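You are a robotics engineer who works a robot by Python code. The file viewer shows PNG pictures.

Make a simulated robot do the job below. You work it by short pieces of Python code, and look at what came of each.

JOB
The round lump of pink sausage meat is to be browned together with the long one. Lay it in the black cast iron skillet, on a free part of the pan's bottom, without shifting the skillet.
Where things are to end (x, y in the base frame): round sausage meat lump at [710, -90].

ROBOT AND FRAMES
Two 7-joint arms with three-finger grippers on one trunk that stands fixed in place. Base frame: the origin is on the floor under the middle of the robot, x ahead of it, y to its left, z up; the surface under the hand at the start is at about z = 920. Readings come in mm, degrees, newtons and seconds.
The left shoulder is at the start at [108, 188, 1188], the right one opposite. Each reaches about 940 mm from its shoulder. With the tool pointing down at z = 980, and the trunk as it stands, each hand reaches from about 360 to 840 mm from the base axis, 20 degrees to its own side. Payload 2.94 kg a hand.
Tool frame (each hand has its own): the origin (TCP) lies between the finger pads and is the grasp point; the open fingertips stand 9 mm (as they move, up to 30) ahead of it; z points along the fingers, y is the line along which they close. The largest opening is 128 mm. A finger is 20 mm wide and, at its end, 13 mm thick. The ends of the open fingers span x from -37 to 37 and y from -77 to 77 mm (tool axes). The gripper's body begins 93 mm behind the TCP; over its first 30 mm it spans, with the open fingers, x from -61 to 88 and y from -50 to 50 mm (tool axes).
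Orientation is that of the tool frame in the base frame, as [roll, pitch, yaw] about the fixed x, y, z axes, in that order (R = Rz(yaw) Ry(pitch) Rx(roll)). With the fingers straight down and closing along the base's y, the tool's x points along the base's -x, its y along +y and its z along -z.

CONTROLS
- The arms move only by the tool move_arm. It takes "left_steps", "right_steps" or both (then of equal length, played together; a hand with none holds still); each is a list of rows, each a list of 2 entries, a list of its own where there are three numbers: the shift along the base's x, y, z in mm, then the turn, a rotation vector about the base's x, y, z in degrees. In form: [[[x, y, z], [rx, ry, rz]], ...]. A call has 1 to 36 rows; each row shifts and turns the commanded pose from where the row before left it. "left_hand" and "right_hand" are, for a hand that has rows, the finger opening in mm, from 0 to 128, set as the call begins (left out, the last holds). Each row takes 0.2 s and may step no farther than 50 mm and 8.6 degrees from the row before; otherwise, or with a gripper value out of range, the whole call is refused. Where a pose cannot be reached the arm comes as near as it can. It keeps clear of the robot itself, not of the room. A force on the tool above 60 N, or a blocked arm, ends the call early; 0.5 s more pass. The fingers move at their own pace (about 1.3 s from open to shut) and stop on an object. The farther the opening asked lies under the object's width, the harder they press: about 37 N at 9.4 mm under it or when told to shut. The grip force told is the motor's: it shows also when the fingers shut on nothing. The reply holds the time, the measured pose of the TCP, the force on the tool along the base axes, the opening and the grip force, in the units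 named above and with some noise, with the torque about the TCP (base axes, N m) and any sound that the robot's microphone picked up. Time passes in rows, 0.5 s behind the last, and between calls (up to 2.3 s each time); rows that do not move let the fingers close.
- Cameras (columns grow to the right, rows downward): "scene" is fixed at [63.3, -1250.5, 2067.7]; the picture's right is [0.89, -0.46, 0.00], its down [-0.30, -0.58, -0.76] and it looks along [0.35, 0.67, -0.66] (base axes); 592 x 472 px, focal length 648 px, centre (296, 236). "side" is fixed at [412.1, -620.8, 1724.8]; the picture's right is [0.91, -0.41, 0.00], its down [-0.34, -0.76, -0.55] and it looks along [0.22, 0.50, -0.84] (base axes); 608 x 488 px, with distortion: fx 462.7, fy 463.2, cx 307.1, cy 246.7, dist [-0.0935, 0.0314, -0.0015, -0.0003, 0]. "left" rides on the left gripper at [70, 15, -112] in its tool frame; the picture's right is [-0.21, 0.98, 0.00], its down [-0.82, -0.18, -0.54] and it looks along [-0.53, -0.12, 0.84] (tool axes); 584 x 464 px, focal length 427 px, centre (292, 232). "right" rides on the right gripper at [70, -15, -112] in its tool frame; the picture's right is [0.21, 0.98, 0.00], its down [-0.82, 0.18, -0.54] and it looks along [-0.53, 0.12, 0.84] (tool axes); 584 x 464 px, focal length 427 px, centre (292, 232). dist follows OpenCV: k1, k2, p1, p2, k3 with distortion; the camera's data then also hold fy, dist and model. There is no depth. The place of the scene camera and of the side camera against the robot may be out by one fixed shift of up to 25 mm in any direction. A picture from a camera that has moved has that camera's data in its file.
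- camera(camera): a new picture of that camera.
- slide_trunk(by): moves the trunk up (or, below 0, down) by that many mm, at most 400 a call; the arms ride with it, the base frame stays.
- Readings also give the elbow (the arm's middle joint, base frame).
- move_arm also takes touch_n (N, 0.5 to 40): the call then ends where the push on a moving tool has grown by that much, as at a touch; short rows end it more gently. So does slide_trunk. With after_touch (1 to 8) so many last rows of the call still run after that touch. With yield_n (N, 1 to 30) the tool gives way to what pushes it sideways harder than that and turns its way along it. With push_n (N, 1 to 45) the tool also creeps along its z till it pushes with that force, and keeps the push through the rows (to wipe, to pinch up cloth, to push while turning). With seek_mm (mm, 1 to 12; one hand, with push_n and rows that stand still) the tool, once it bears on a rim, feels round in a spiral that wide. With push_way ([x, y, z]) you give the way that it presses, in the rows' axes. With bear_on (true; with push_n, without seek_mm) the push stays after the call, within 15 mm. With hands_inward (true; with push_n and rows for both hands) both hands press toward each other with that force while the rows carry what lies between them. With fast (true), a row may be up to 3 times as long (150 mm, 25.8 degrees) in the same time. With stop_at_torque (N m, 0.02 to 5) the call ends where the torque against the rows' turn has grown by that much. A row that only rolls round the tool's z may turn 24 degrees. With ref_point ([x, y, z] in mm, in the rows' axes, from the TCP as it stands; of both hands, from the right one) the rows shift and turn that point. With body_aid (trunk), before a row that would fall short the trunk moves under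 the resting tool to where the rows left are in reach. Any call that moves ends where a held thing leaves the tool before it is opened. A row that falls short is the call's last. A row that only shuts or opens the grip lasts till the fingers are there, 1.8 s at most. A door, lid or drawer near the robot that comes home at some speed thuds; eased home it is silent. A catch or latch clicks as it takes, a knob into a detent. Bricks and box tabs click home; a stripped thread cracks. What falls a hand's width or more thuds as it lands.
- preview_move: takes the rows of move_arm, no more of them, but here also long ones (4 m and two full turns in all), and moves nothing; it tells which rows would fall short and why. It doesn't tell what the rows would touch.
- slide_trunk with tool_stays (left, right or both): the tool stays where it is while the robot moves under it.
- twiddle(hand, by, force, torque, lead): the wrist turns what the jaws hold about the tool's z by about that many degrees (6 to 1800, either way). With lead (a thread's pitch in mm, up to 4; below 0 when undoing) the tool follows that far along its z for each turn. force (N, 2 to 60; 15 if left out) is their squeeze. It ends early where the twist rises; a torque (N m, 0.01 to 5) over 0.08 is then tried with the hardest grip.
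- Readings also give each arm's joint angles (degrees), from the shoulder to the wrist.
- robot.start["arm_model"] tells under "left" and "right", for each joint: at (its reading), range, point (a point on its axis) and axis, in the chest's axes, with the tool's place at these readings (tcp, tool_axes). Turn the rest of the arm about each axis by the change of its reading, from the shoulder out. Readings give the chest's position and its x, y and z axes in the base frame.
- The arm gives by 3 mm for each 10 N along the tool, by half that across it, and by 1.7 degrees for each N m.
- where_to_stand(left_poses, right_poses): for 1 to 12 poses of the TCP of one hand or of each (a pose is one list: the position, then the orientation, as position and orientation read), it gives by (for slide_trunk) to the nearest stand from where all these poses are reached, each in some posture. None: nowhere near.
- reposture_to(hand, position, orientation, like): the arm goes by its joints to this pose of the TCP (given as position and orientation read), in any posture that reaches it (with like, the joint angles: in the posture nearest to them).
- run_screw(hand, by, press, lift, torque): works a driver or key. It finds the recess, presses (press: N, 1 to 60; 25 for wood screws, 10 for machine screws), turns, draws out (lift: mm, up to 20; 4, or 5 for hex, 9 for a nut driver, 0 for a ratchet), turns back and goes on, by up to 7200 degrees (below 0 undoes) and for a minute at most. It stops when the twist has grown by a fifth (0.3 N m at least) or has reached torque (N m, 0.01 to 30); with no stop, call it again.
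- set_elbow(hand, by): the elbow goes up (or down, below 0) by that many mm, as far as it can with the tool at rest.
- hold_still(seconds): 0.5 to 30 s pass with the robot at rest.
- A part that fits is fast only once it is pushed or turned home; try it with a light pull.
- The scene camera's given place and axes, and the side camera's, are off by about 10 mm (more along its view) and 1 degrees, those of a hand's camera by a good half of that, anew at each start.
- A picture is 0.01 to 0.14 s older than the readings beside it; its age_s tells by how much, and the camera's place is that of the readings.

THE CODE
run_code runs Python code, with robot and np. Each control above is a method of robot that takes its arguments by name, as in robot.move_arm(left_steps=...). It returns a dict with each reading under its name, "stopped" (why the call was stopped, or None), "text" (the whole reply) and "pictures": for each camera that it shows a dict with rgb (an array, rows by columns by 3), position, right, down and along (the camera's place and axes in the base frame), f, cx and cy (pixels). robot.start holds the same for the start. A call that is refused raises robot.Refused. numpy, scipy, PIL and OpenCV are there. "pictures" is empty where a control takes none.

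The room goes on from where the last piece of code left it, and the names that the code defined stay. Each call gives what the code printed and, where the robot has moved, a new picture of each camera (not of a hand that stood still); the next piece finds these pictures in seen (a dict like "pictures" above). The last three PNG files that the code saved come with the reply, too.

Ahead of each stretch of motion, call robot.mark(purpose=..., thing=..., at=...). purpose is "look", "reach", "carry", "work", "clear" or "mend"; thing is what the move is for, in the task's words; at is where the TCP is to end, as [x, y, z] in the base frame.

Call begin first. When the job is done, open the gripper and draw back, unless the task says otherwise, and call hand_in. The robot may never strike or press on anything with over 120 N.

Request:
begin()

```text
The code runs in /workdir/runs/start0.
time_s: 0.0
left_position: [613.4, 35.9, 1231.2]
left_orientation: [180.0, 0.0, -179.9]
left_ft_force: [-0.2, 0.0, 0.5]
left_moment: [-0.01, 0.01, -0.02]
left_grip_width: 128.2
left_finger_force: 0.1
left_joint angles: [134.8, 49.5, -62.7, 73.7, -76.0, 115.2, -120.2]
left_elbow: [437.8, 279.8, 1317.1]
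right_position: [445.7, -471.5, 1199.3]
right_orientation: [-180.0, 0.0, -180.0]
right_ft_force: [-0.1, -0.2, -0.3]
right_moment: [0.02, -0.02, 0.01]
right_grip_width: 128.0
right_finger_force: 0.1
right_joint angles: [56.7, 129.2, -18.1, 94.3, 125.5, -97.5, 8.1]
right_elbow: [115.6, -493.1, 1372.6]
trunk travel left (down, up): [-383.0, 164.0]
chest position: [60.9, 0.0, 1175.1]
chest axes: [[0.8655, 0.0, -0.5009], [0.0, 1.0, 0.0], [0.5009, 0.0, 0.8655]]
at 0 s; pictures: scene, right, left, side
```

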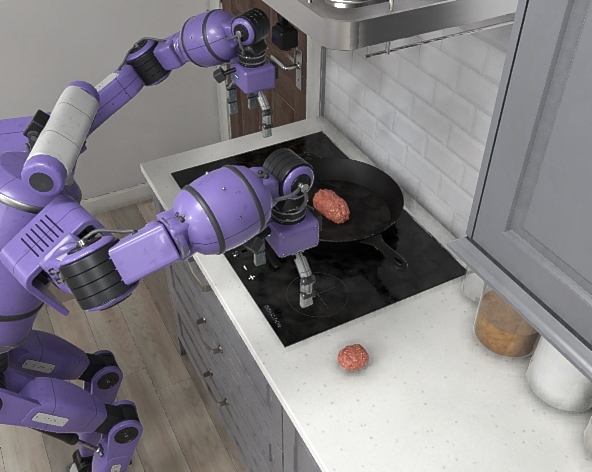

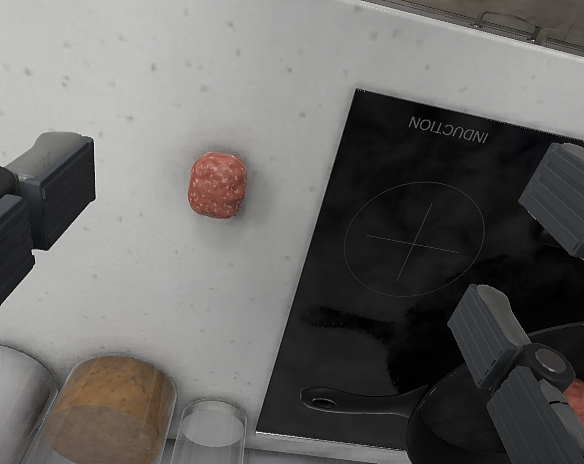

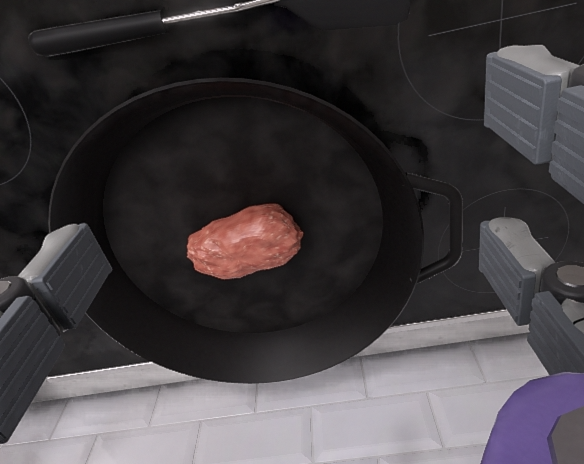

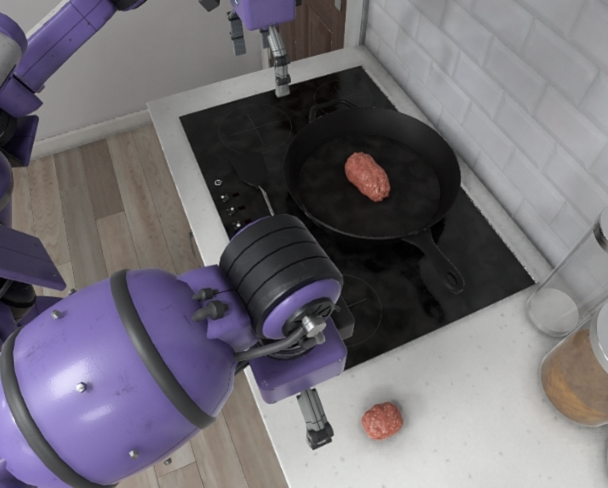

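```python
from PIL import Image
import cv2
S=robot.start
print(S.keys())
P=S['pictures']
for k,p in P.items():
    print(k,{a:b for a,b in p.items() if a!='rgb'})
    Image.fromarray(p['rgb']).resize((p['rgb'].shape[1]*2,p['rgb'].shape[0]*2),Image.LANCZOS).save(k+'.png')
print(S['arm_model'])
```

```text
dict_keys(['stopped', 'text', 'time_s', 'left_position', 'left_orientation', 'left_ft_force', 'left_moment', 'left_grip_width', 'left_finger_force', 'left_joint angles', 'left_elbow', 'right_position', 'right_orientation', 'right_ft_force', 'right_moment', 'right_grip_width', 'right_finger_force', 'right_joint angles', 'right_elbow', 'trunk travel left (down, up)', 'chest position', 'chest axes', 'pictures', 'arm_model'])
scene {'position': array([   63.3, -1250.5,  2067.7]), 'right': array([ 0.8864, -0.4629,  0.    ]), 'down': array([-0.3034, -0.581 , -0.7552]), 'along': array([ 0.3496,  0.6694, -0.6555]), 'f': 648.4, 'cx': 296.0, 'cy': 236.0, 'age_s': 0.126}
right {'position': array([ 375.2, -486.7, 1311.9]), 'right': array([-2.150e-01,  9.766e-01, -4.000e-04]), 'down': array([0.8213, 0.1811, 0.5411]), 'along': array([ 0.5285,  0.1159, -0.841 ]), 'f': 427.0, 'cx': 292.0, 'cy': 232.0, 'age_s': 0.024}
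left {'position': array([ 543. ,   51.2, 1341.8]), 'right': array([ 2.142e-01,  9.768e-01, -8.000e-04]), 'down': array([ 0.8213, -0.1796,  0.5416]), 'along': array([ 0.5289, -0.1166, -0.8407]), 'f': 427.0, 'cx': 292.0, 'cy': 232.0, 'age_s': 0.022}
side {'position': array([ 412.1, -620.8, 1724.8]), 'right': array([ 0.9137, -0.4064,  0.    ]), 'down': array([-0.3398, -0.7637, -0.5489]), 'along': array([ 0.2231,  0.5015, -0.8359]), 'f': 462.7, 'cx': 307.1, 'cy': 246.7, 'fy': 463.2, 'dist': array([-0.0935,  0.0314, -0.0015, -0.0003,  0.    ]), 'model': 'radial', 'age_s': 0.122}
{'left': {'at': [134.83, 49.45, -62.7, 73.66, -76.03, 115.16, -120.18], 'range': [[-66.0, 170.0], [-23.0, 147.0], [-147.0, 147.0], [2.0, 144.0], [-164.0, 164.0], [-115.0, 115.0], [-172.0, 172.0]], 'point': [[20.0, 125.6, 0.0], [35.3, 187.7, 35.1], [100.8, 224.2, 114.5], [254.0, 280.7, 312.6], [291.3, 214.6, 395.0], [332.7, 35.9, 531.2], [360.3, 35.9, 483.6]], 'axis': [[0.0, -0.9553, -0.2955], [-0.705, -0.2096, 0.6775], [-0.5997, -0.3338, -0.7273], [0.8002, -0.2353, -0.5517], [-0.1811, 0.7821, -0.5963], [0.748, 0.5032, 0.4328], [-0.5009, 0.0003, 0.8655]], 'slides': [False, False, False, False, False, False, False], 'tcp': [451.9, 35.9, 325.2], 'tool_axes': [[-0.8655, -0.0006, -0.5009], [-0.0004, 1.0, -0.0006], [0.5009, -0.0003, -0.8655]]}, 'right': {'at': [56.68, 129.23, -18.1, 94.34, 125.52, -97.49, 8.06], 'range': [[-66.0, 170.0], [-23.0, 147.0], [-147.0, 147.0], [2.0, 144.0], [-164.0, 164.0], [-115.0, 115.0], [-172.0, 172.0]], 'point': [[20.0, -125.6, 0.0], [38.0, -195.7, 9.3], [3.8, -285.8, 60.7], [-52.2, -493.5, 200.7], [24.1, -504.1, 282.0], [203.3, -472.4, 420.1], [230.9, -472.4, 372.5]], 'axis': [[0.0, -0.9553, 0.2955], [-0.5494, -0.2469, -0.7983], [-0.3135, -0.8246, 0.4708], [-0.5656, 0.5605,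 0.605], [0.7843, 0.1388, 0.6046], [0.1212, -0.9902, 0.0701], [0.501, 0.0, -0.8655]], 'slides': [False, False, False, False, False, False, False], 'tcp': [322.6, -472.4, 214.1], 'tool_axes': [[-0.8655, 0.0002, -0.501], [0.0002, 1.0, 0.0001], [0.501, 0.0, -0.8655]]}}
at 0 s; pictures: right.png, left.png, side.png
```

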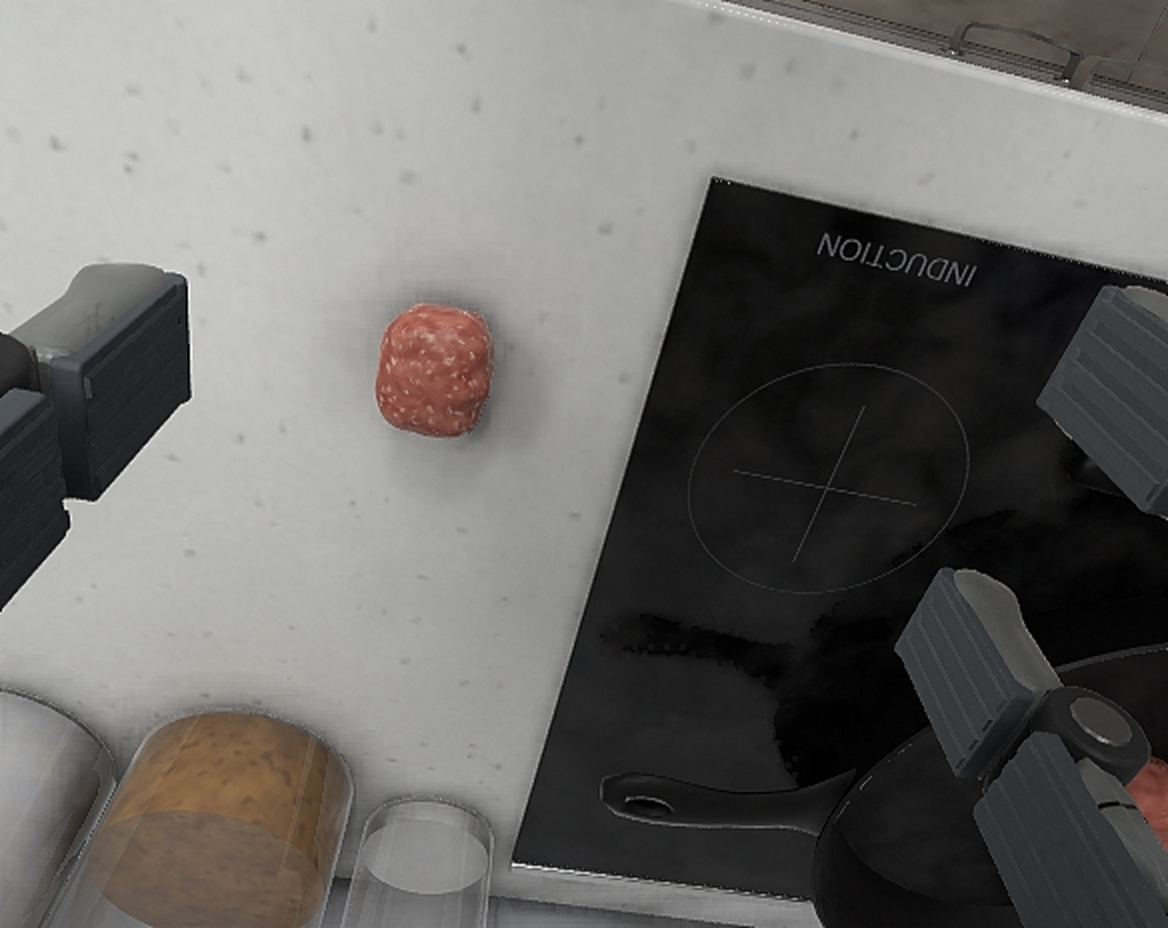

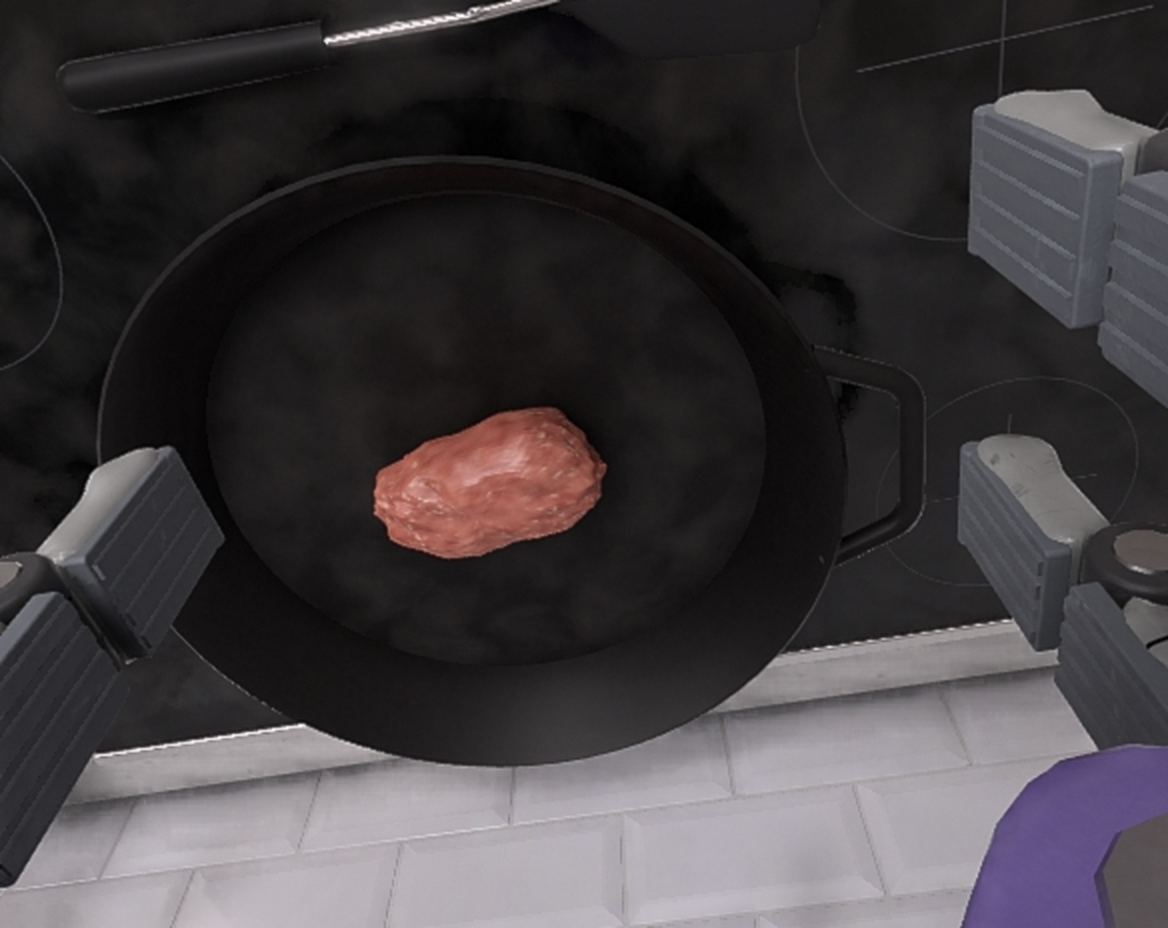

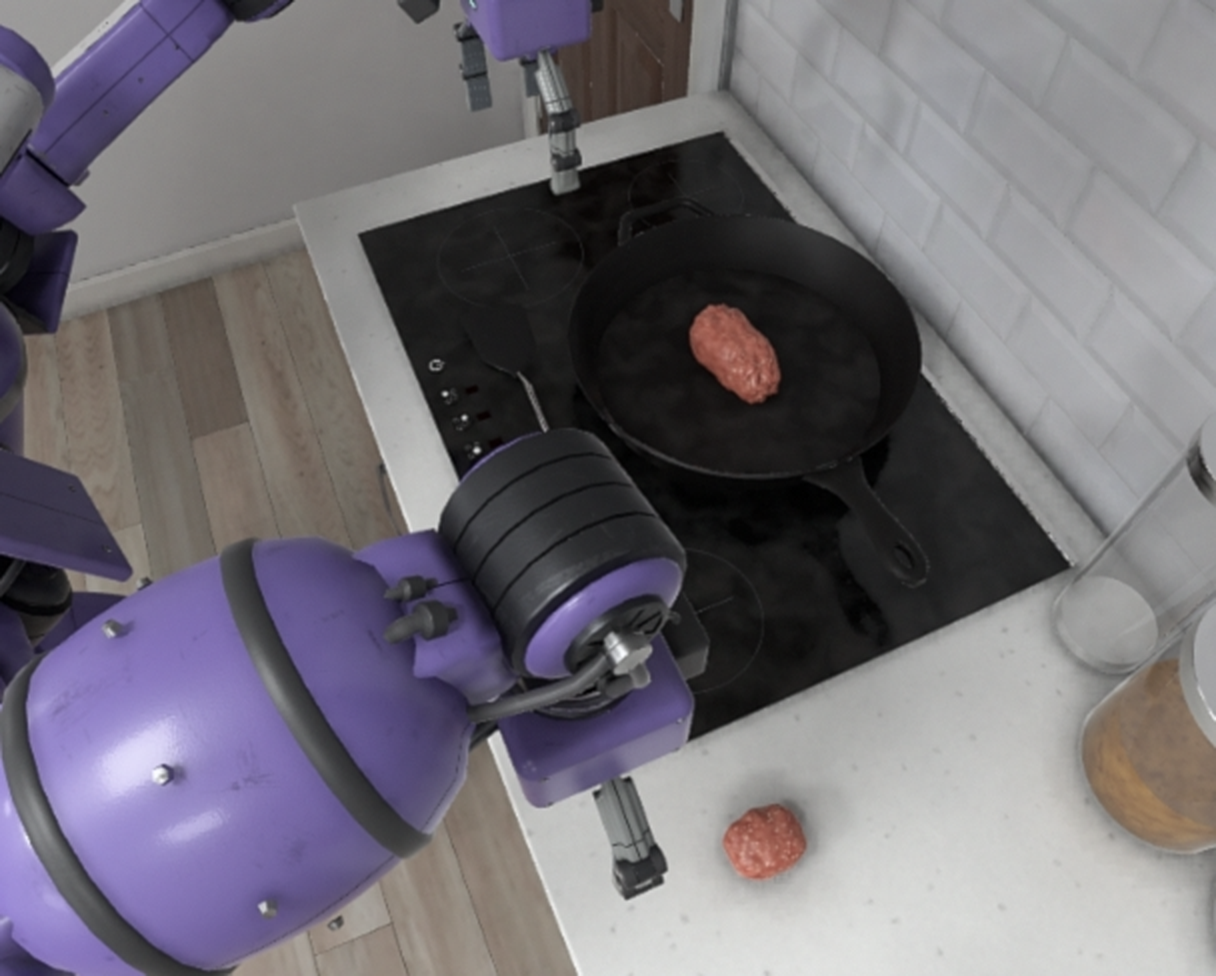

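```python
def ray(p,u,v):
    if 'dist' in p:
        K=np.array([[p['f'],0,p['cx']],[0,p['fy'],p['cy']],[0,0,1]])
        x,y=cv2.undistortPoints(np.array([[[u,v]]],float),K,np.array(p['dist']))[0,0]
    else:
        x=(u-p['cx'])/p['f'];y=(v-p['cy'])/p['f']
    d=p['along']+x*p['right']+y*p['down']
    return np.array(p['position'],float),d/np.linalg.norm(d)
def onz(p,u,v,z):
    o,d=ray(p,u,v);return o+d*(z-o[2])/d[2]
def tri(rs):
    A=np.zeros((3,3));b=np.zeros(3)
    for o,d in rs:
        M=np.eye(3)-np.outer(d,d);A+=M;b+=M@o
    x=np.linalg.solve(A,b)
    return x,[round(float(np.linalg.norm(np.cross(x-o,d))),1) for o,d in rs]
def proj(p,X):
    r=np.array(X,float)-p['position'];z=r@p['along'];x=r@p['right']/z;y=r@p['down']/z
    if 'dist' in p:
        k1,k2,p1,p2,k3=p['dist'];r2=x*x+y*y;s=1+k1*r2+k2*r2*r2
        x,y=x*s+2*p1*x*y+p2*(r2+2*x*x),y*s+p1*(r2+2*y*y)+2*p2*x*y
    return np.array([p['cx']+p['f']*x,p['cy']+p.get('fy',p['f'])*y])
def blobs(p):
    im=p['rgb'].astype(int)
    m=((im[...,0]-im[...,1]>28)&(im[...,0]-im[...,2]>25)&(im[...,1]-im[...,2]<22)).astype(np.uint8)
    m=cv2.morphologyEx(m,cv2.MORPH_CLOSE,np.ones((3,3),np.uint8))
    n,l,st,c=cv2.connectedComponentsWithStats(m)
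    return [(c[i],st[i],l==i) for i in range(1,n) if st[i,4]>150]
np.set_printoptions(precision=1,suppress=True)
for k,p in P.items():
    for c,st,m in blobs(p): print(k,c,st,onz(p,*c,940))
Image.fromarray(P['scene']['rgb']).resize((1184,944),Image.LANCZOS).save('scene.png')
def crop(p,box,name,s=6,g=1):
    im=(255*(p['rgb']/255.)**g).astype(np.uint8)
    im=Image.fromarray(im).crop(box);im.resize((im.width*s,im.height*s),Image.BICUBIC).save(name)
crop(P['side'],(270,80,490,300),'c1.png',5,0.55)
crop(P['scene'],(280,140,440,280),'c2.png',6,0.55)
```

```text
scene [330.8 205.6] [313 189  36  35 852] [811.4 -28.7 940. ]
scene [352.5 357.3] [337 344  32  27 635] [ 587. -514.  940.]
right [216.4 184.3] [ 188  152   57   66 3144] [ 571.1 -518.6  940. ]
right [576.1 398.5] [563 381  21  44 527] [791.6   6.7 940. ]
left [244.3 242.2] [ 186  204  117   76 6219] [797.6 -60.4 940. ]
side [367.1 176.2] [ 345  153   45   49 1439] [823.1 -30.9 940. ]
side [381.7 421.1] [ 361  403   42   37 1146] [ 594.3 -514.1  940. ]
at 0 s; pictures: scene.png, c1.png, c2.png
```

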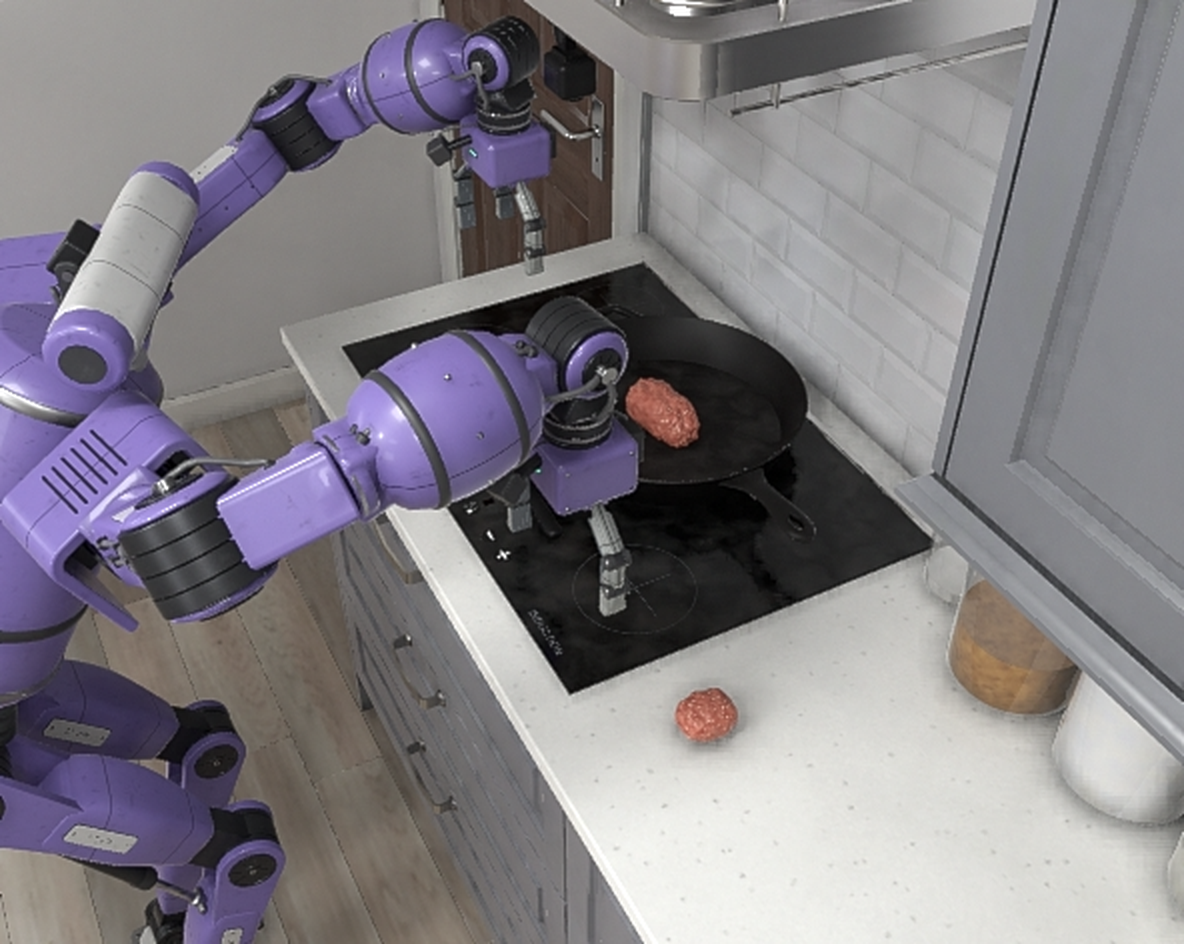

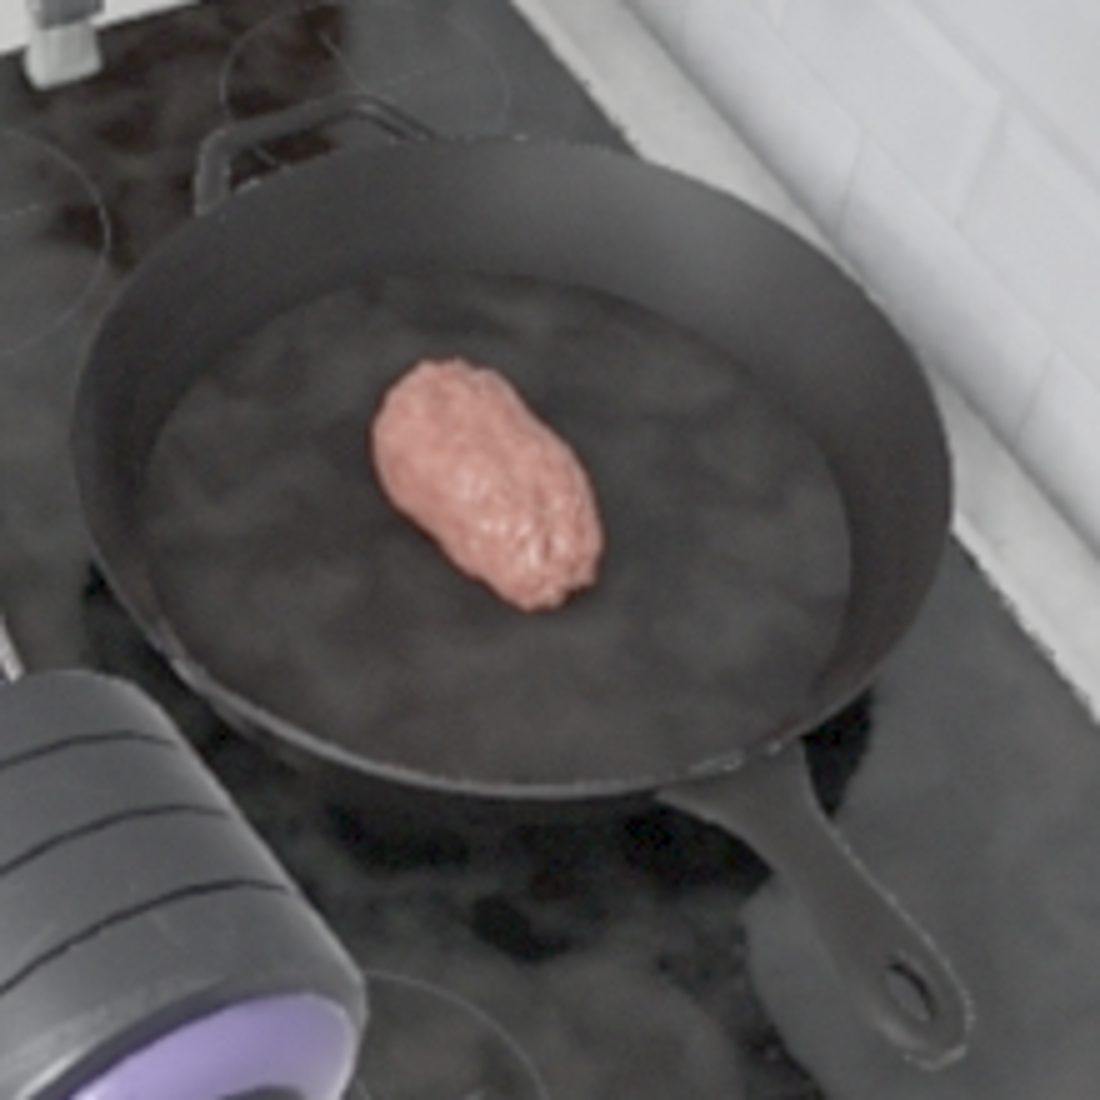

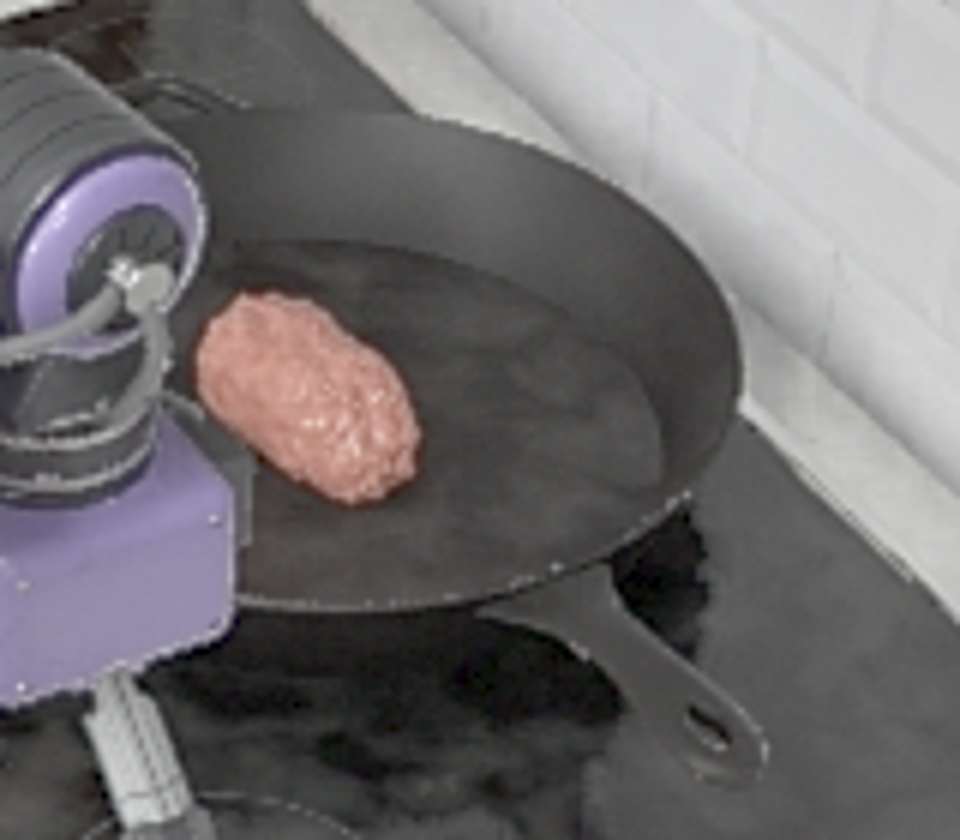

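```python
from scipy.optimize import least_squares
from scipy.spatial.transform import Rotation as Rot
obs={
'hFR':{'right':(355.7,88.7),'scene':(285,346.3)},
'hBR':{'right':(256.2,430.6),'side':(535.3,283.3)},
'xFR':{'right':(413.5,243.5),'scene':(317.3,294.3)},
'hFL':{'scene':(171,173.3),'side':(179.2,116.8)},
'hBL':{'scene':(321.8,131.3),'side':(360.8,65.8)},
'xFL':{'left':(501.3,19.3),'side':(255.3,127.8)},
'long':{'scene':(330.8,205.6),'left':(244.3,242.2),'side':(367.1,176.2)},
'round':{'scene':(352.5,357.3),'right':(216.4,184.3),'side':(381.7,421.1)},
'hole':{'right':(323.8,403.3),'side':(270+908/5-.5,80+992/5-.5),'scene':(280+708/6-.5,140+727/6-.5)},
}
sd=lambda L:[(270+a/5-.5,80+b/5-.5) for a,b in L]
sc=lambda L:[(280+a/6-.5,140+b/6-.5) for a,b in L]
h=lambda L:[(a/2-.25,b/2-.25) for a,b in L]
rim={'left':h([(97,430),(130,318),(230,214),(440,156),(600,183),(740,268),(815,355),(848,480),(810,612),(700,715),(520,766),(380,752),(260,702)]),
'side':sd([(70,440),(115,300),(260,182),(500,138),(680,176),(860,285),(953,490),(905,645),(780,752),(540,799),(340,768),(170,668),(95,560)]),
'scene':sc([(300,108),(450,122),(620,186),(710,268),(745,375),(690,497),(555,575),(380,612),(260,605)]),
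'right':h([(1160,646),(1070,664),(915,735),(840,802),(812,880)])}
bot={'left':h([(207,410),(240,305),(340,218),(470,192),(600,219),(715,305),(765,440),(720,570),(620,643),(500,665),(360,635),(250,545)]),
'side':sd([(148,470),(220,355),(420,270),(600,290),(760,385),(850,540),(820,680)]),
'scene':sc([(300,240),(450,260),(580,325),(650,400),(665,460)])}
edges={'back':{'left':h([(100,751),(300,724),(790,653),(1000,620)]),'right':h([(520,862),(800,898)])},
       'front':{'right':h([(900,224),(1160,283)])}}
cams=list(P);names=list(obs)
def adj(p,d):
    q=dict(p);R=Rot.from_rotvec(np.radians(d[3:]))
    q['position']=p['position']+d[:3]
    for a in('right','down','along'):q[a]=R.apply(p[a])
    return q
X0=[tri([ray(P[c],*uv) for c,uv in obs[n].items()])[0] for n in names]
def unpack(x):
    C={c:adj(P[c],x[6*i:6*i+6]) for i,c in enumerate(cams)}
    X={n:x[24+3*i:27+3*i] for i,n in enumerate(names)}
    return C,X,x[24+3*len(names):]
def res(x):
    C,X,e=unpack(x);r=[]
    cx,cy,zr,rr,zb,rb,zh=e[:7];sh=e[7:10]
    for i,c in enumerate(cams):
        fx=c in('scene','side')
        r+=list((x[6*i:6*i+3]-(sh if fx else 0))/(8 if fx else 3.5))+list(x[6*i+3:6*i+6]/(.6 if fx else .35))
    r+=list(sh/12)
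    for n in names:
        for c,uv in obs[n].items(): r+=list((proj(C[c],X[n])-uv)/(1.5 if n in('long','round') else .7))
        if n[0] in 'hx' and n!='hole': r.append((X[n][2]-zh)/.5)
    r.append((zh-925)/6)
    for c,L in rim.items():
        for uv in L: r.append((np.linalg.norm(onz(C[c],*uv,zr)[:2]-[cx,cy])-rr)/1.5)
    for c,L in bot.items():
        for uv in L: r.append((np.linalg.norm(onz(C[c],*uv,zb)[:2]-[cx,cy])-rb)/2)
    for en,(a,b) in {'back':('hBR','hBL'),'front':('hFR','hFL')}.items():
        t=X[b]-X[a];t/=np.linalg.norm(t)
        for c,L in edges[en].items():
            for uv in L:r.append(np.cross(onz(C[c],*uv,zh)-X[a],t)[2]/1.5)
    return np.array(r)
x0=np.r_[np.zeros(24),np.ravel(X0),790,-60,980,170,930,130,925,0,0,0]
s=least_squares(res,x0,loss='soft_l1')
C,X,e=unpack(s.x)
print(s.cost,np.abs(s.fun).max())
for i,c in enumerate(cams):print(c,s.x[6*i:6*i+6].round(2))
for n in X:print(n,X[n])
print(e)
for k in cams:
    for c,st,m in blobs(P[k]):
        ct=cv2.findContours(m.astype(np.uint8),cv2.RETR_EXTERNAL,cv2.CHAIN_APPROX_NONE)[0][0][:,0]
        pts=np.array([onz(C[k],*uv,X['round'][2]) for uv in ct])
        print(k,pts.min(0),pts.max(0),cv2.minAreaRect(pts[:,:2].astype(np.float32)))
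crop(P['right'],(166,134,266,234),'c1.png',8)
crop(P['side'],(345,385,420,460),'c2.png',10)
crop(P['scene'],(322,327,382,387),'c3.png',12)
```

```text
14.924488215867996 2.179374045995928
scene [-19.1  -0.2 -11.6   0.2  -0.2  -0.3]
right [ 2.3 -0.7 -1.9 -0.1 -0.  -0.2]
left [-1.2  0.7  1.5 -0.1 -0.1  0.2]
side [-14.3   0.3  -4.1  -0.3   0.4   0.1]
hFR [ 460.7 -412.8  927.3]
hBR [ 980.3 -413.1  927.4]
xFR [ 604.7 -304.1  927.3]
hFL [464.3 341.2 927.3]
hBL [982.4 337.  927.2]
xFL [626.5 220.6 927.3]
long [787.3 -54.9 959.3]
round [ 571.4 -519.5  942.9]
hole [ 790.4 -360.9 1004.3]
[792.6 -59.3 993.3 187.3 935.4 157.4 927.3 -14.3   0.   -6.2]
scene [ 753.8 -112.9  942.9] [841.6  45.  942.9] ((798.8226928710938, -34.006553649902344), (87.65707397460938, 153.29702758789062), 8.169778823852539)
scene [ 536.4 -551.1  942.9] [ 605.3 -485.7  942.9] ((571.6219482421875, -518.4451904296875), (65.67361450195312, 67.83940887451172), 81.3771743774414)
right [ 537.8 -546.2  942.9] [ 606.9 -492.9  942.9] ((572.3515625, -519.4605102539062), (53.205440521240234, 69.15904998779297), 88.79938507080078)
right [756.2 -26.3 942.9] [839.8  39.9 942.9] ((802.561279296875, 1.1911697387695312), (104.46653747558594, 25.319393157958984), 32.476192474365234)
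left [ 753.2 -130.1  942.9] [845.3   7.4 942.9] ((800.4929809570312, -61.69416809082031), (85.92339324951172, 136.90948486328125), 10.50537109375)
side [ 753.8 -114.   942.9] [838.4  32.2 942.9] ((796.5400390625, -40.851318359375), (81.80060577392578, 142.21066284179688), 9.46386432647705)
side [ 540.8 -544.6  942.9] [ 605.9 -490.7  942.9] ((573.2354125976562, -517.53466796875), (53.85289001464844, 65.17991638183594), 87.94658660888672)
at 0 s; pictures: c1.png, c2.png, c3.png
```

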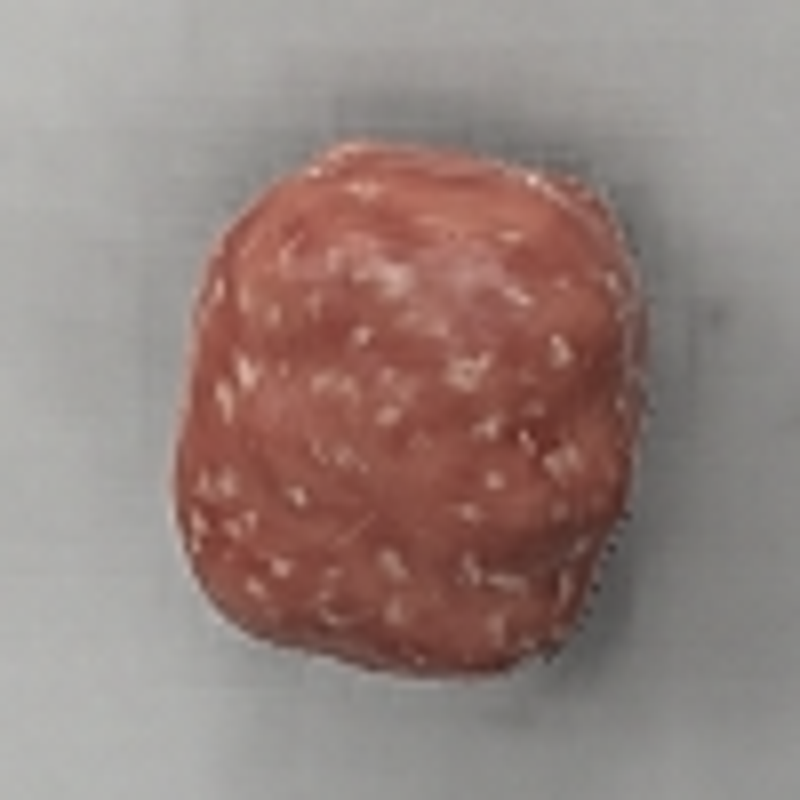

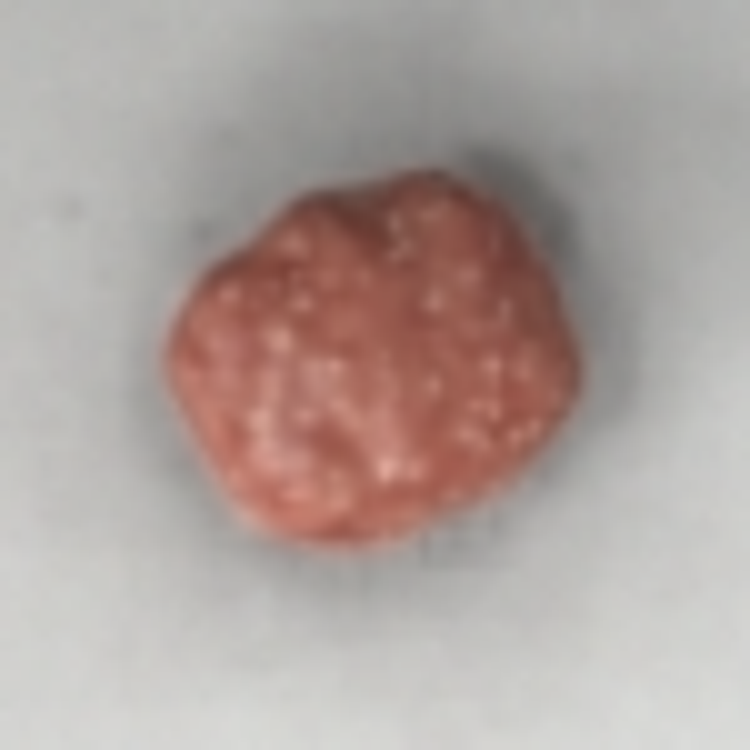

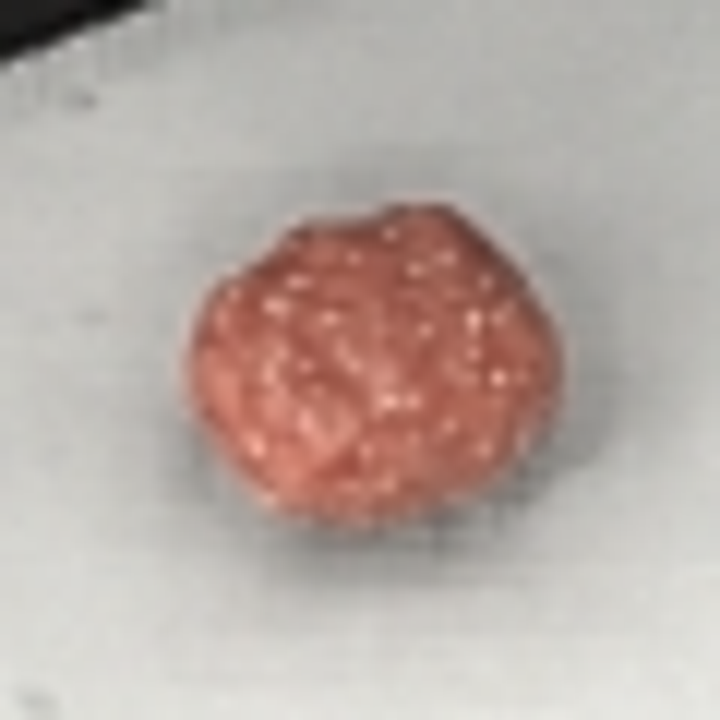

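```python
c,st,m=blobs(P['left'])[0]
ct=cv2.findContours(m.astype(np.uint8),cv2.RETR_EXTERNAL,cv2.CHAIN_APPROX_NONE)[0][0][:,0]
longc=np.array([onz(C['left'],*uv,958) for uv in ct]);print(longc[::14,:2].tolist().__repr__()[:0],longc[::14,:2])
p0=np.array(S['right_position'])
W=[p0,[572,-519,1030],[572,-519,956],[572,-519,1045],[710,-90,1045],[710,-90,968]]
T=[0,0,0,20,0]
rows=[[list(map(float,np.subtract(W[i+1],W[i]))),[0,0,T[i]]] for i in range(5)]
r=robot.preview_move(right_steps=rows);print(r)
```

```text
[[ 745.8  -24.4]
 [ 746.2  -39.5]
 [ 751.3  -56.1]
 [ 752.9  -71.9]
 [ 758.1  -89.1]
 [ 764.7 -107.1]
 [ 779.5 -119.3]
 [ 797.3 -120.9]
 [ 817.1 -117.1]
 [ 826.  -103.2]
 [ 832.2  -88.3]
 [ 832.7  -71.6]
 [ 829.1  -54. ]
 [ 828.2  -37.3]
 [ 826.   -20.4]
 [ 811.6   -1.3]
 [ 794.3    6.8]
 [ 777.9    3.6]
 [ 760.1   -3.3]
 [ 747.9  -14.4]]
{'stopped': None, 'text': 'right hand would fall short: row 4, 5 (row 4: joint 2 at its end (1 is at the shoulder); short by 170.0 mm and 8.0 degrees; the last pose is in reach with the trunk moved by 50.0 mm; with body_aid the robot looks for a place from which the rows are in reach)', 'right hand would fall short': 'row 4, 5 (row 4: joint 2 at its end (1 is at the shoulder); short by 170.0 mm and 8.0 degrees; the last pose is in reach with the trunk moved by 50.0 mm; with body_aid the robot looks for a place from which the rows are in reach)', 'pictures': {}}
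at 0 s; pictures: scene, side
```

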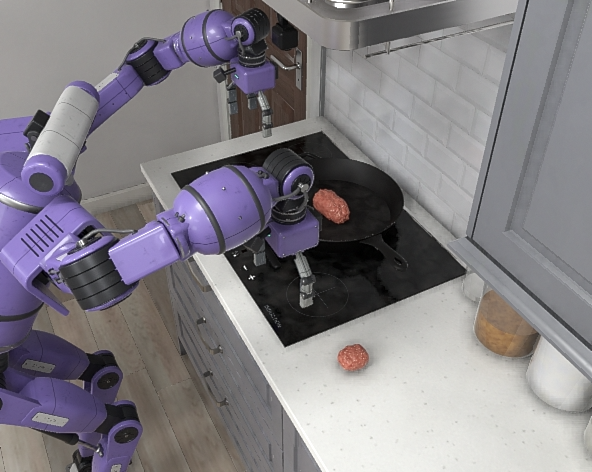

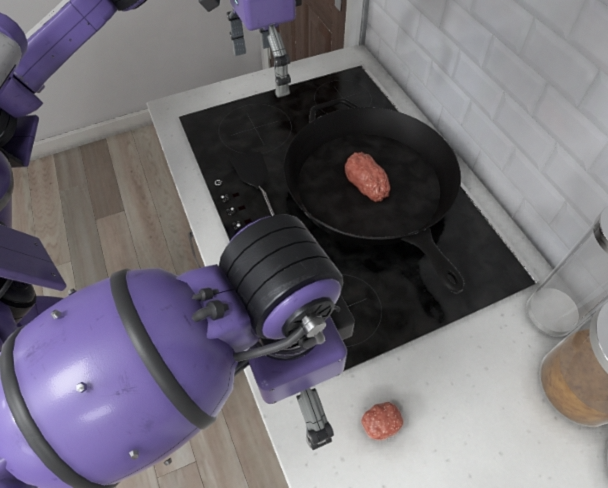

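```python
def pv(W,T,L=None):
    rows=[[list(map(float,np.subtract(W[i+1],W[i]))),(list(T[i]) if np.ndim(T[i]) else [0,0,T[i]])] for i in range(len(W)-1)]
    kw={'right_steps':rows}
    if L is not None: kw['left_steps']=[[list(L),[0,0,0]]]+[[[0,0,0],[0,0,0]]]*(len(rows)-1)
    return robot.preview_move(**kw)['text']
print('left away',pv(W,T,[-30,150,0]))
print('left away2',pv(W,T,[-60,250,-30]))
for y in (0,-20,40):print(y,pv(W,[0,0,0,y,0]))
print(robot.where_to_stand(right_poses=[[572,-519,956,180,0,180],[710,-90,1045,180,0,-160],[710,-90,968,180,0,-160]]))
```

```text
left away right hand would fall short: row 4, 5 (row 4: joint 2 at its end (1 is at the shoulder); short by 170.0 mm and 8.0 degrees; the last pose is in reach with the trunk moved by 50.0 mm; with body_aid the robot looks for a place from which the rows are in reach)
left away2 right hand would fall short: row 4, 5 (row 4: joint 2 at its end (1 is at the shoulder); short by 169.0 mm and 8.0 degrees; the last pose is in reach with the trunk moved by 50.0 mm; with body_aid the robot looks for a place from which the rows are in reach)
0 right hand would fall short: row 4, 5 (row 4: joint 2 at its end (1 is at the shoulder); short by 170.0 mm and 0.0 degrees; the last pose is in reach with the trunk moved by 50.0 mm; with body_aid the robot looks for a place from which the rows are in reach)
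-20 right hand would fall short: row 4, 5 (row 4: joint 2 at its end (1 is at the shoulder); short by 170.0 mm and 7.0 degrees; the last pose is in reach with the trunk moved by 50.0 mm; with body_aid the robot looks for a place from which the rows are in reach)
40 right hand would fall short: row 4, 5 (row 4: joint 2 at its end (1 is at the shoulder); short by 170.0 mm and 15.0 degrees; the last pose is in reach with the trunk moved by 50.0 mm; with body_aid the robot looks for a place from which the rows are in reach)
{'stopped': None, 'text': 'by: 100.0', 'by': 100.0, 'pictures': {}}
at 0 s; pictures: scene, side
```

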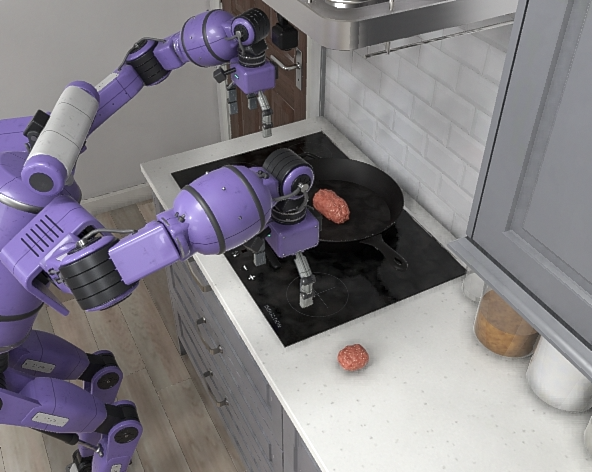

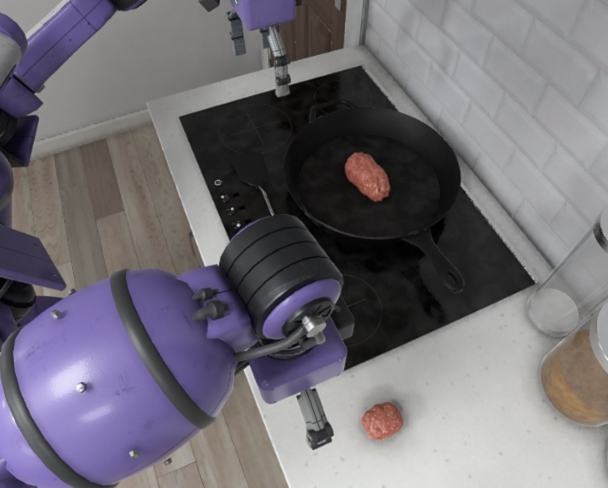

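```python
AM=S['arm_model'];CP=np.array(S['chest position']);CA=np.array(S['chest axes']).T
def fk(q,hand='right',cp=CP,ca=CA):
    M=AM[hand];R=np.eye(3);t=np.zeros(3);pts=[]
    for i in range(7):
        p=np.array(M['point'][i]);a=np.array(M['axis'][i]);a/=np.linalg.norm(a)
        pts.append(cp+ca@(R@p+t))
        Ri=Rot.from_rotvec(a*np.radians(q[i]-M['at'][i])).as_matrix()
        t=t+R@(p-Ri@p);R=R@Ri
    return cp+ca@(R@np.array(M['tcp'])+t),ca@R@np.array(M['tool_axes']).T,np.array(pts)
q0=np.array(AM['right']['at']);print(fk(q0));print(fk(AM['left']['at'],'left'))
lo,hi=np.array(AM['right']['range']).T
def Rt(yaw,tilt=0): return (Rot.from_euler('z',yaw,degrees=True)*Rot.from_euler('y',-tilt,degrees=True)*Rot.from_euler('xyz',[180,0,180],degrees=True)).as_matrix()
def ik(p,R,qi,cp=CP,w=0.01):
    def f(q):
        a,b,_=fk(q,cp=cp);return np.r_[a-p,np.degrees(Rot.from_matrix(b@R.T).as_rotvec())*4,w*(q-qi)]
    s=least_squares(f,np.clip(qi,lo+.01,hi-.01),bounds=(lo,hi),max_nfev=60)
    return s.x,np.linalg.norm(s.fun[:6])
rng=np.random.default_rng(0)
for p,y in (([572,-519,956],0),([710,-90,1045],20),([710,-90,968],20)):
    print(p);sol=[]
    for k in range(40):
        q,er=ik(np.array(p),Rt(y),rng.uniform(lo,hi))
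        if er<1: sol.append(np.r_[q,fk(q)[2][3]])
    for x in sorted(sol,key=lambda x:x[0]):print('  ',x)
```

```text
(array([ 447.4, -472.4, 1198.8]), array([[-1.,  0.,  0.],
       [ 0.,  1.,  0.],
       [-0., -0., -1.]]), array([[  78.2, -125.6, 1165.1],
       [  98.4, -195.7, 1164.1],
       [  94.6, -285.8, 1225.7],
       [ 116.3, -493.5, 1375. ],
       [ 223. , -504.1, 1407.1],
       [ 447.3, -472.4, 1436.9],
       [ 447.3, -472.4, 1381.8]]))
(array([ 614.9,   35.9, 1230.2]), array([[-1., -0., -0.],
       [-0.,  1., -0.],
       [-0., -0., -1.]]), array([[  78.2,  125.6, 1165.1],
       [ 109. ,  187.7, 1187.8],
       [ 205.5,  224.2, 1223.7],
       [ 437.3,  280.7, 1318.4],
       [ 510.9,  214.6, 1371.1],
       [ 614.9,   35.9, 1468.2],
       [ 615. ,   35.9, 1413.2]]))
[572, -519, 956]
   [ -66.   122.2   83.9   73.1  107.2  -77.9    3.4  240.2 -509.  1255.1]
   [ -32.2  126.8   37.9   74.1  122.7  -68.9   -0.9  252.7 -487.9 1299. ]
   [ -23.7  131.3   22.6   74.6  131.4  -64.4   -4.5  262.8 -470.9 1320.6]
   [ -20.4  135.2   14.    74.8  -41.5   61.3  172.   271.9 -456.  1334.8]
   [ -20.4  135.2   14.    74.8  -41.5   61.3  172.   271.9 -456.  1334.8]
   [ -20.4  135.2   14.    74.8  -41.5   61.3  172.   271.9 -456.  1334.8]
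   [ -19.1  137.7    9.3   74.9  143.1  -59.5  -10.5  278.1 -445.6 1342.9]
   [ -18.4  140.3    5.1   74.9  -32.    57.9  166.8  284.9 -434.7 1349.9]
   [  54.6   72.8    4.4   80.6   66.9 -113.4    3.9  257.5 -511.3 1071.9]
   [  54.7   72.2    5.1   80.6   66.1 -113.9    3.6  258.5 -510.1 1069.4]
   [  54.8   71.4    6.    80.6   65.  -114.7    3.2  260.1 -508.  1065.5]
   [  59.7   89.6  -21.8   81.   -91.7   95.5 -172.   236.3 -534.1 1162.8]
   [  60.    89.8  -22.3   81.   -91.4   95.2 -172.   236.2 -534.2 1164. ]
   [  65.1   93.1  -31.9   81.3  -87.2   91.2 -172.   235.  -534.2 1185.1]
   [  72.4   95.8  -43.2   81.6   96.6  -87.6    7.6  235.  -532.8 1204.4]
   [  89.9   98.7  -66.4   82.3  101.5  -82.4    6.9  236.8 -528.4 1232.2]
   [  93.4   99.   -70.7   82.4  102.3  -81.6    6.7  237.3 -527.5 1236.5]
   [ 102.5   21.2   81.8   82.5  111.5  111.3  105.2  460.9 -220.5 1082.8]
   [ 109.6   20.7   90.5   82.5  -77.5 -103.5  -77.3  470.1 -205.4 1122.1]
   [ 125.9   23.9  110.4   82.3  -97.   -84.8  -78.2  473.1 -197.5 1221. ]
   [ 133.4   27.6  119.8   82.1   73.    75.7  103.8  464.8 -207.8 1268.4]
   [ 136.9   29.9  124.4   82.    67.7   71.3  105.4  458.4 -216.3 1290.5]
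   [ 142.8   34.7  132.2   81.8   57.5   64.   109.5  443.7 -236.2 1326.1]
   [ 151.    43.7  144.2   81.4 -141.8  -54.3  -60.2  412.5 -279.3 1370.1]
   [ 152.7   46.1  147.    81.3   33.    52.5  122.9  404.1 -291.1 1377.7]
   [ 152.7   46.1  147.    81.3   33.    52.5  122.9  404.1 -291.1 1377.7]
[710, -90, 1045]
   [ 106.7   41.1  -39.7   67.2   70.3 -115.    22.7  463.  -278.  1150.6]
   [ 106.7   41.1  -39.7   67.2   70.3 -115.    22.7  463.  -278.  1150.6]
   [ 106.7   41.1  -39.7   67.2   70.3 -115.    22.7  463.  -278.  1150.6]
   [ 106.7   41.1  -39.7   67.1 -109.8  115.  -157.3  463.  -277.8 1150.5]
   [ 106.7   41.1  -39.7   67.2   70.3 -115.    22.7  463.  -278.  1150.6]
   [ 114.4   47.4  -58.5   67.5  -94.4  104.8 -154.9  458.  -298.2 1199.3]
   [ 120.8  -12.    71.8   67.6  110.4  115.   136.1  415.5    8.5 1151. ]
   [ 120.8  -12.    71.8   67.6  110.4  115.   136.1  415.5    8.5 1151. ]
   [ 120.8  -12.    71.8   67.6  110.4  115.   136.1  415.5    8.5 1151. ]
   [ 120.8  -12.    71.8   67.6  110.4  115.   136.1  415.5    8.5 1151. ]
   [ 120.8  -12.    71.8   67.7  -69.6 -115.   -43.9  415.5    8.6 1151. ]
   [ 125.7   51.2  -81.4   67.8  101.5  -93.1   24.4  448.9 -302.4 1258.4]
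   [ 126.9  -13.2   83.8   67.7  101.2  109.   134.2  408.8   21.2 1179.5]
   [ 127.5   51.4  -85.    67.8  103.8  -91.4   24.   447.2 -301.2 1267.1]
   [ 130.1   51.5  -90.1   67.8  107.3  -89.    23.3  444.8 -298.7 1279.7]
   [ 133.6  -13.2   96.7   67.7   92.   102.4  133.4  402.3   28.8 1211.9]
   [ 136.    51.  -101.5   67.7  115.   -83.7   21.2  439.  -289.9 1306.6]
   [ 137.5   50.6 -104.5   67.7  -62.9   82.4 -159.4  437.5 -286.7 1313.2]
   [ 138.6   50.4 -106.6   67.7  -61.4   81.4 -159.9  436.4 -284.3 1318.1]
   [ 140.5   49.8 -110.4   67.7  121.4  -79.8   19.1  434.3 -279.7 1326.5]
   [ 141.4  -11.3  112.2   67.6   81.2   94.4  133.9  395.8   29.2 1252.6]
   [ 146.6   47.  -123.3   67.4  -48.5   74.4 -165.   426.9 -259.5 1353.5]
   [ 146.6   -8.7  123.4   67.4 -107.2  -88.5  -44.7  392.1   23.2 1282.9]
[710, -90, 968]
   [  96.1   35.6  -30.4   69.5   57.4 -115.    19.5  452.6 -267.8 1079.3]
   [  96.1   35.6  -30.4   69.5   57.4 -115.    19.5  452.6 -267.8 1079.3]
   [  96.1   35.6  -30.4   69.5   57.4 -115.    19.5  452.6 -267.7 1079.3]
   [  96.1   35.5  -30.4   69.4 -122.6  115.  -160.5  452.7 -267.6 1079.3]
   [  96.1   35.6  -30.4   69.5   57.4 -115.    19.5  452.6 -267.8 1079.3]
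   [  96.1   35.6  -30.4   69.5   57.4 -115.    19.5  452.6 -267.8 1079.3]
   [  97.8   38.2  -35.7   69.6   62.7 -112.1   21.3  453.7 -278.2 1092.9]
   [  98.    38.4  -36.2   69.5 -116.9  111.8 -158.5  453.8 -279.  1094.2]
   [  98.3   38.9  -37.3   69.6   64.2 -111.2   21.8  454.  -281.1 1097.2]
   [  99.1   39.8  -39.3   69.6 -114.   110.1 -157.7  454.3 -284.3 1102.6]
   [ 108.   -12.6   60.1   70.   -57.  -115.   -40.5  408.7   -5.4 1079.6]
   [ 119.4   50.6  -82.5   70.3   98.2  -86.7   25.6  453.  -308.2 1220.9]
   [ 119.6   50.6  -83.    70.2  -81.5   86.5 -154.4  453.  -308.  1222.1]
   [ 121.7   50.8  -86.8   70.3  -78.9   84.5 -154.8  452.3 -306.2 1232.1]
   [ 124.1  -16.4   91.4   70.2   99.8   99.8  133.3  399.6   31.7 1154.3]
   [ 126.8   50.7  -96.4   70.3  107.6  -79.8   24.   450.2 -299.5 1256.4]
   [ 137.3  -13.4  116.8   70.   -97.4  -86.6  -47.   396.8   34.6 1222.2]
   [ 146.3   -6.9  136.9   69.7   66.9   75.5  136.1  398.2   16.7 1278.2]
   [ 146.5   41.2 -137.5   69.7  -38.2   61.4 -169.4  436.2 -229.6 1345.3]
   [ 146.8   -6.3  138.4   69.6 -114.3  -74.7  -43.6  398.3   14.7 1282.2]
   [ 148.2   39.2 -142.1   69.6  -33.2   59.8 -172.   434.  -217.4 1352.5]
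   [ 148.3   -4.6  142.4   69.6   62.1   72.5  137.6  399.1    8.3 1293. ]
at 0 s; pictures: none, as the robot has not moved
```

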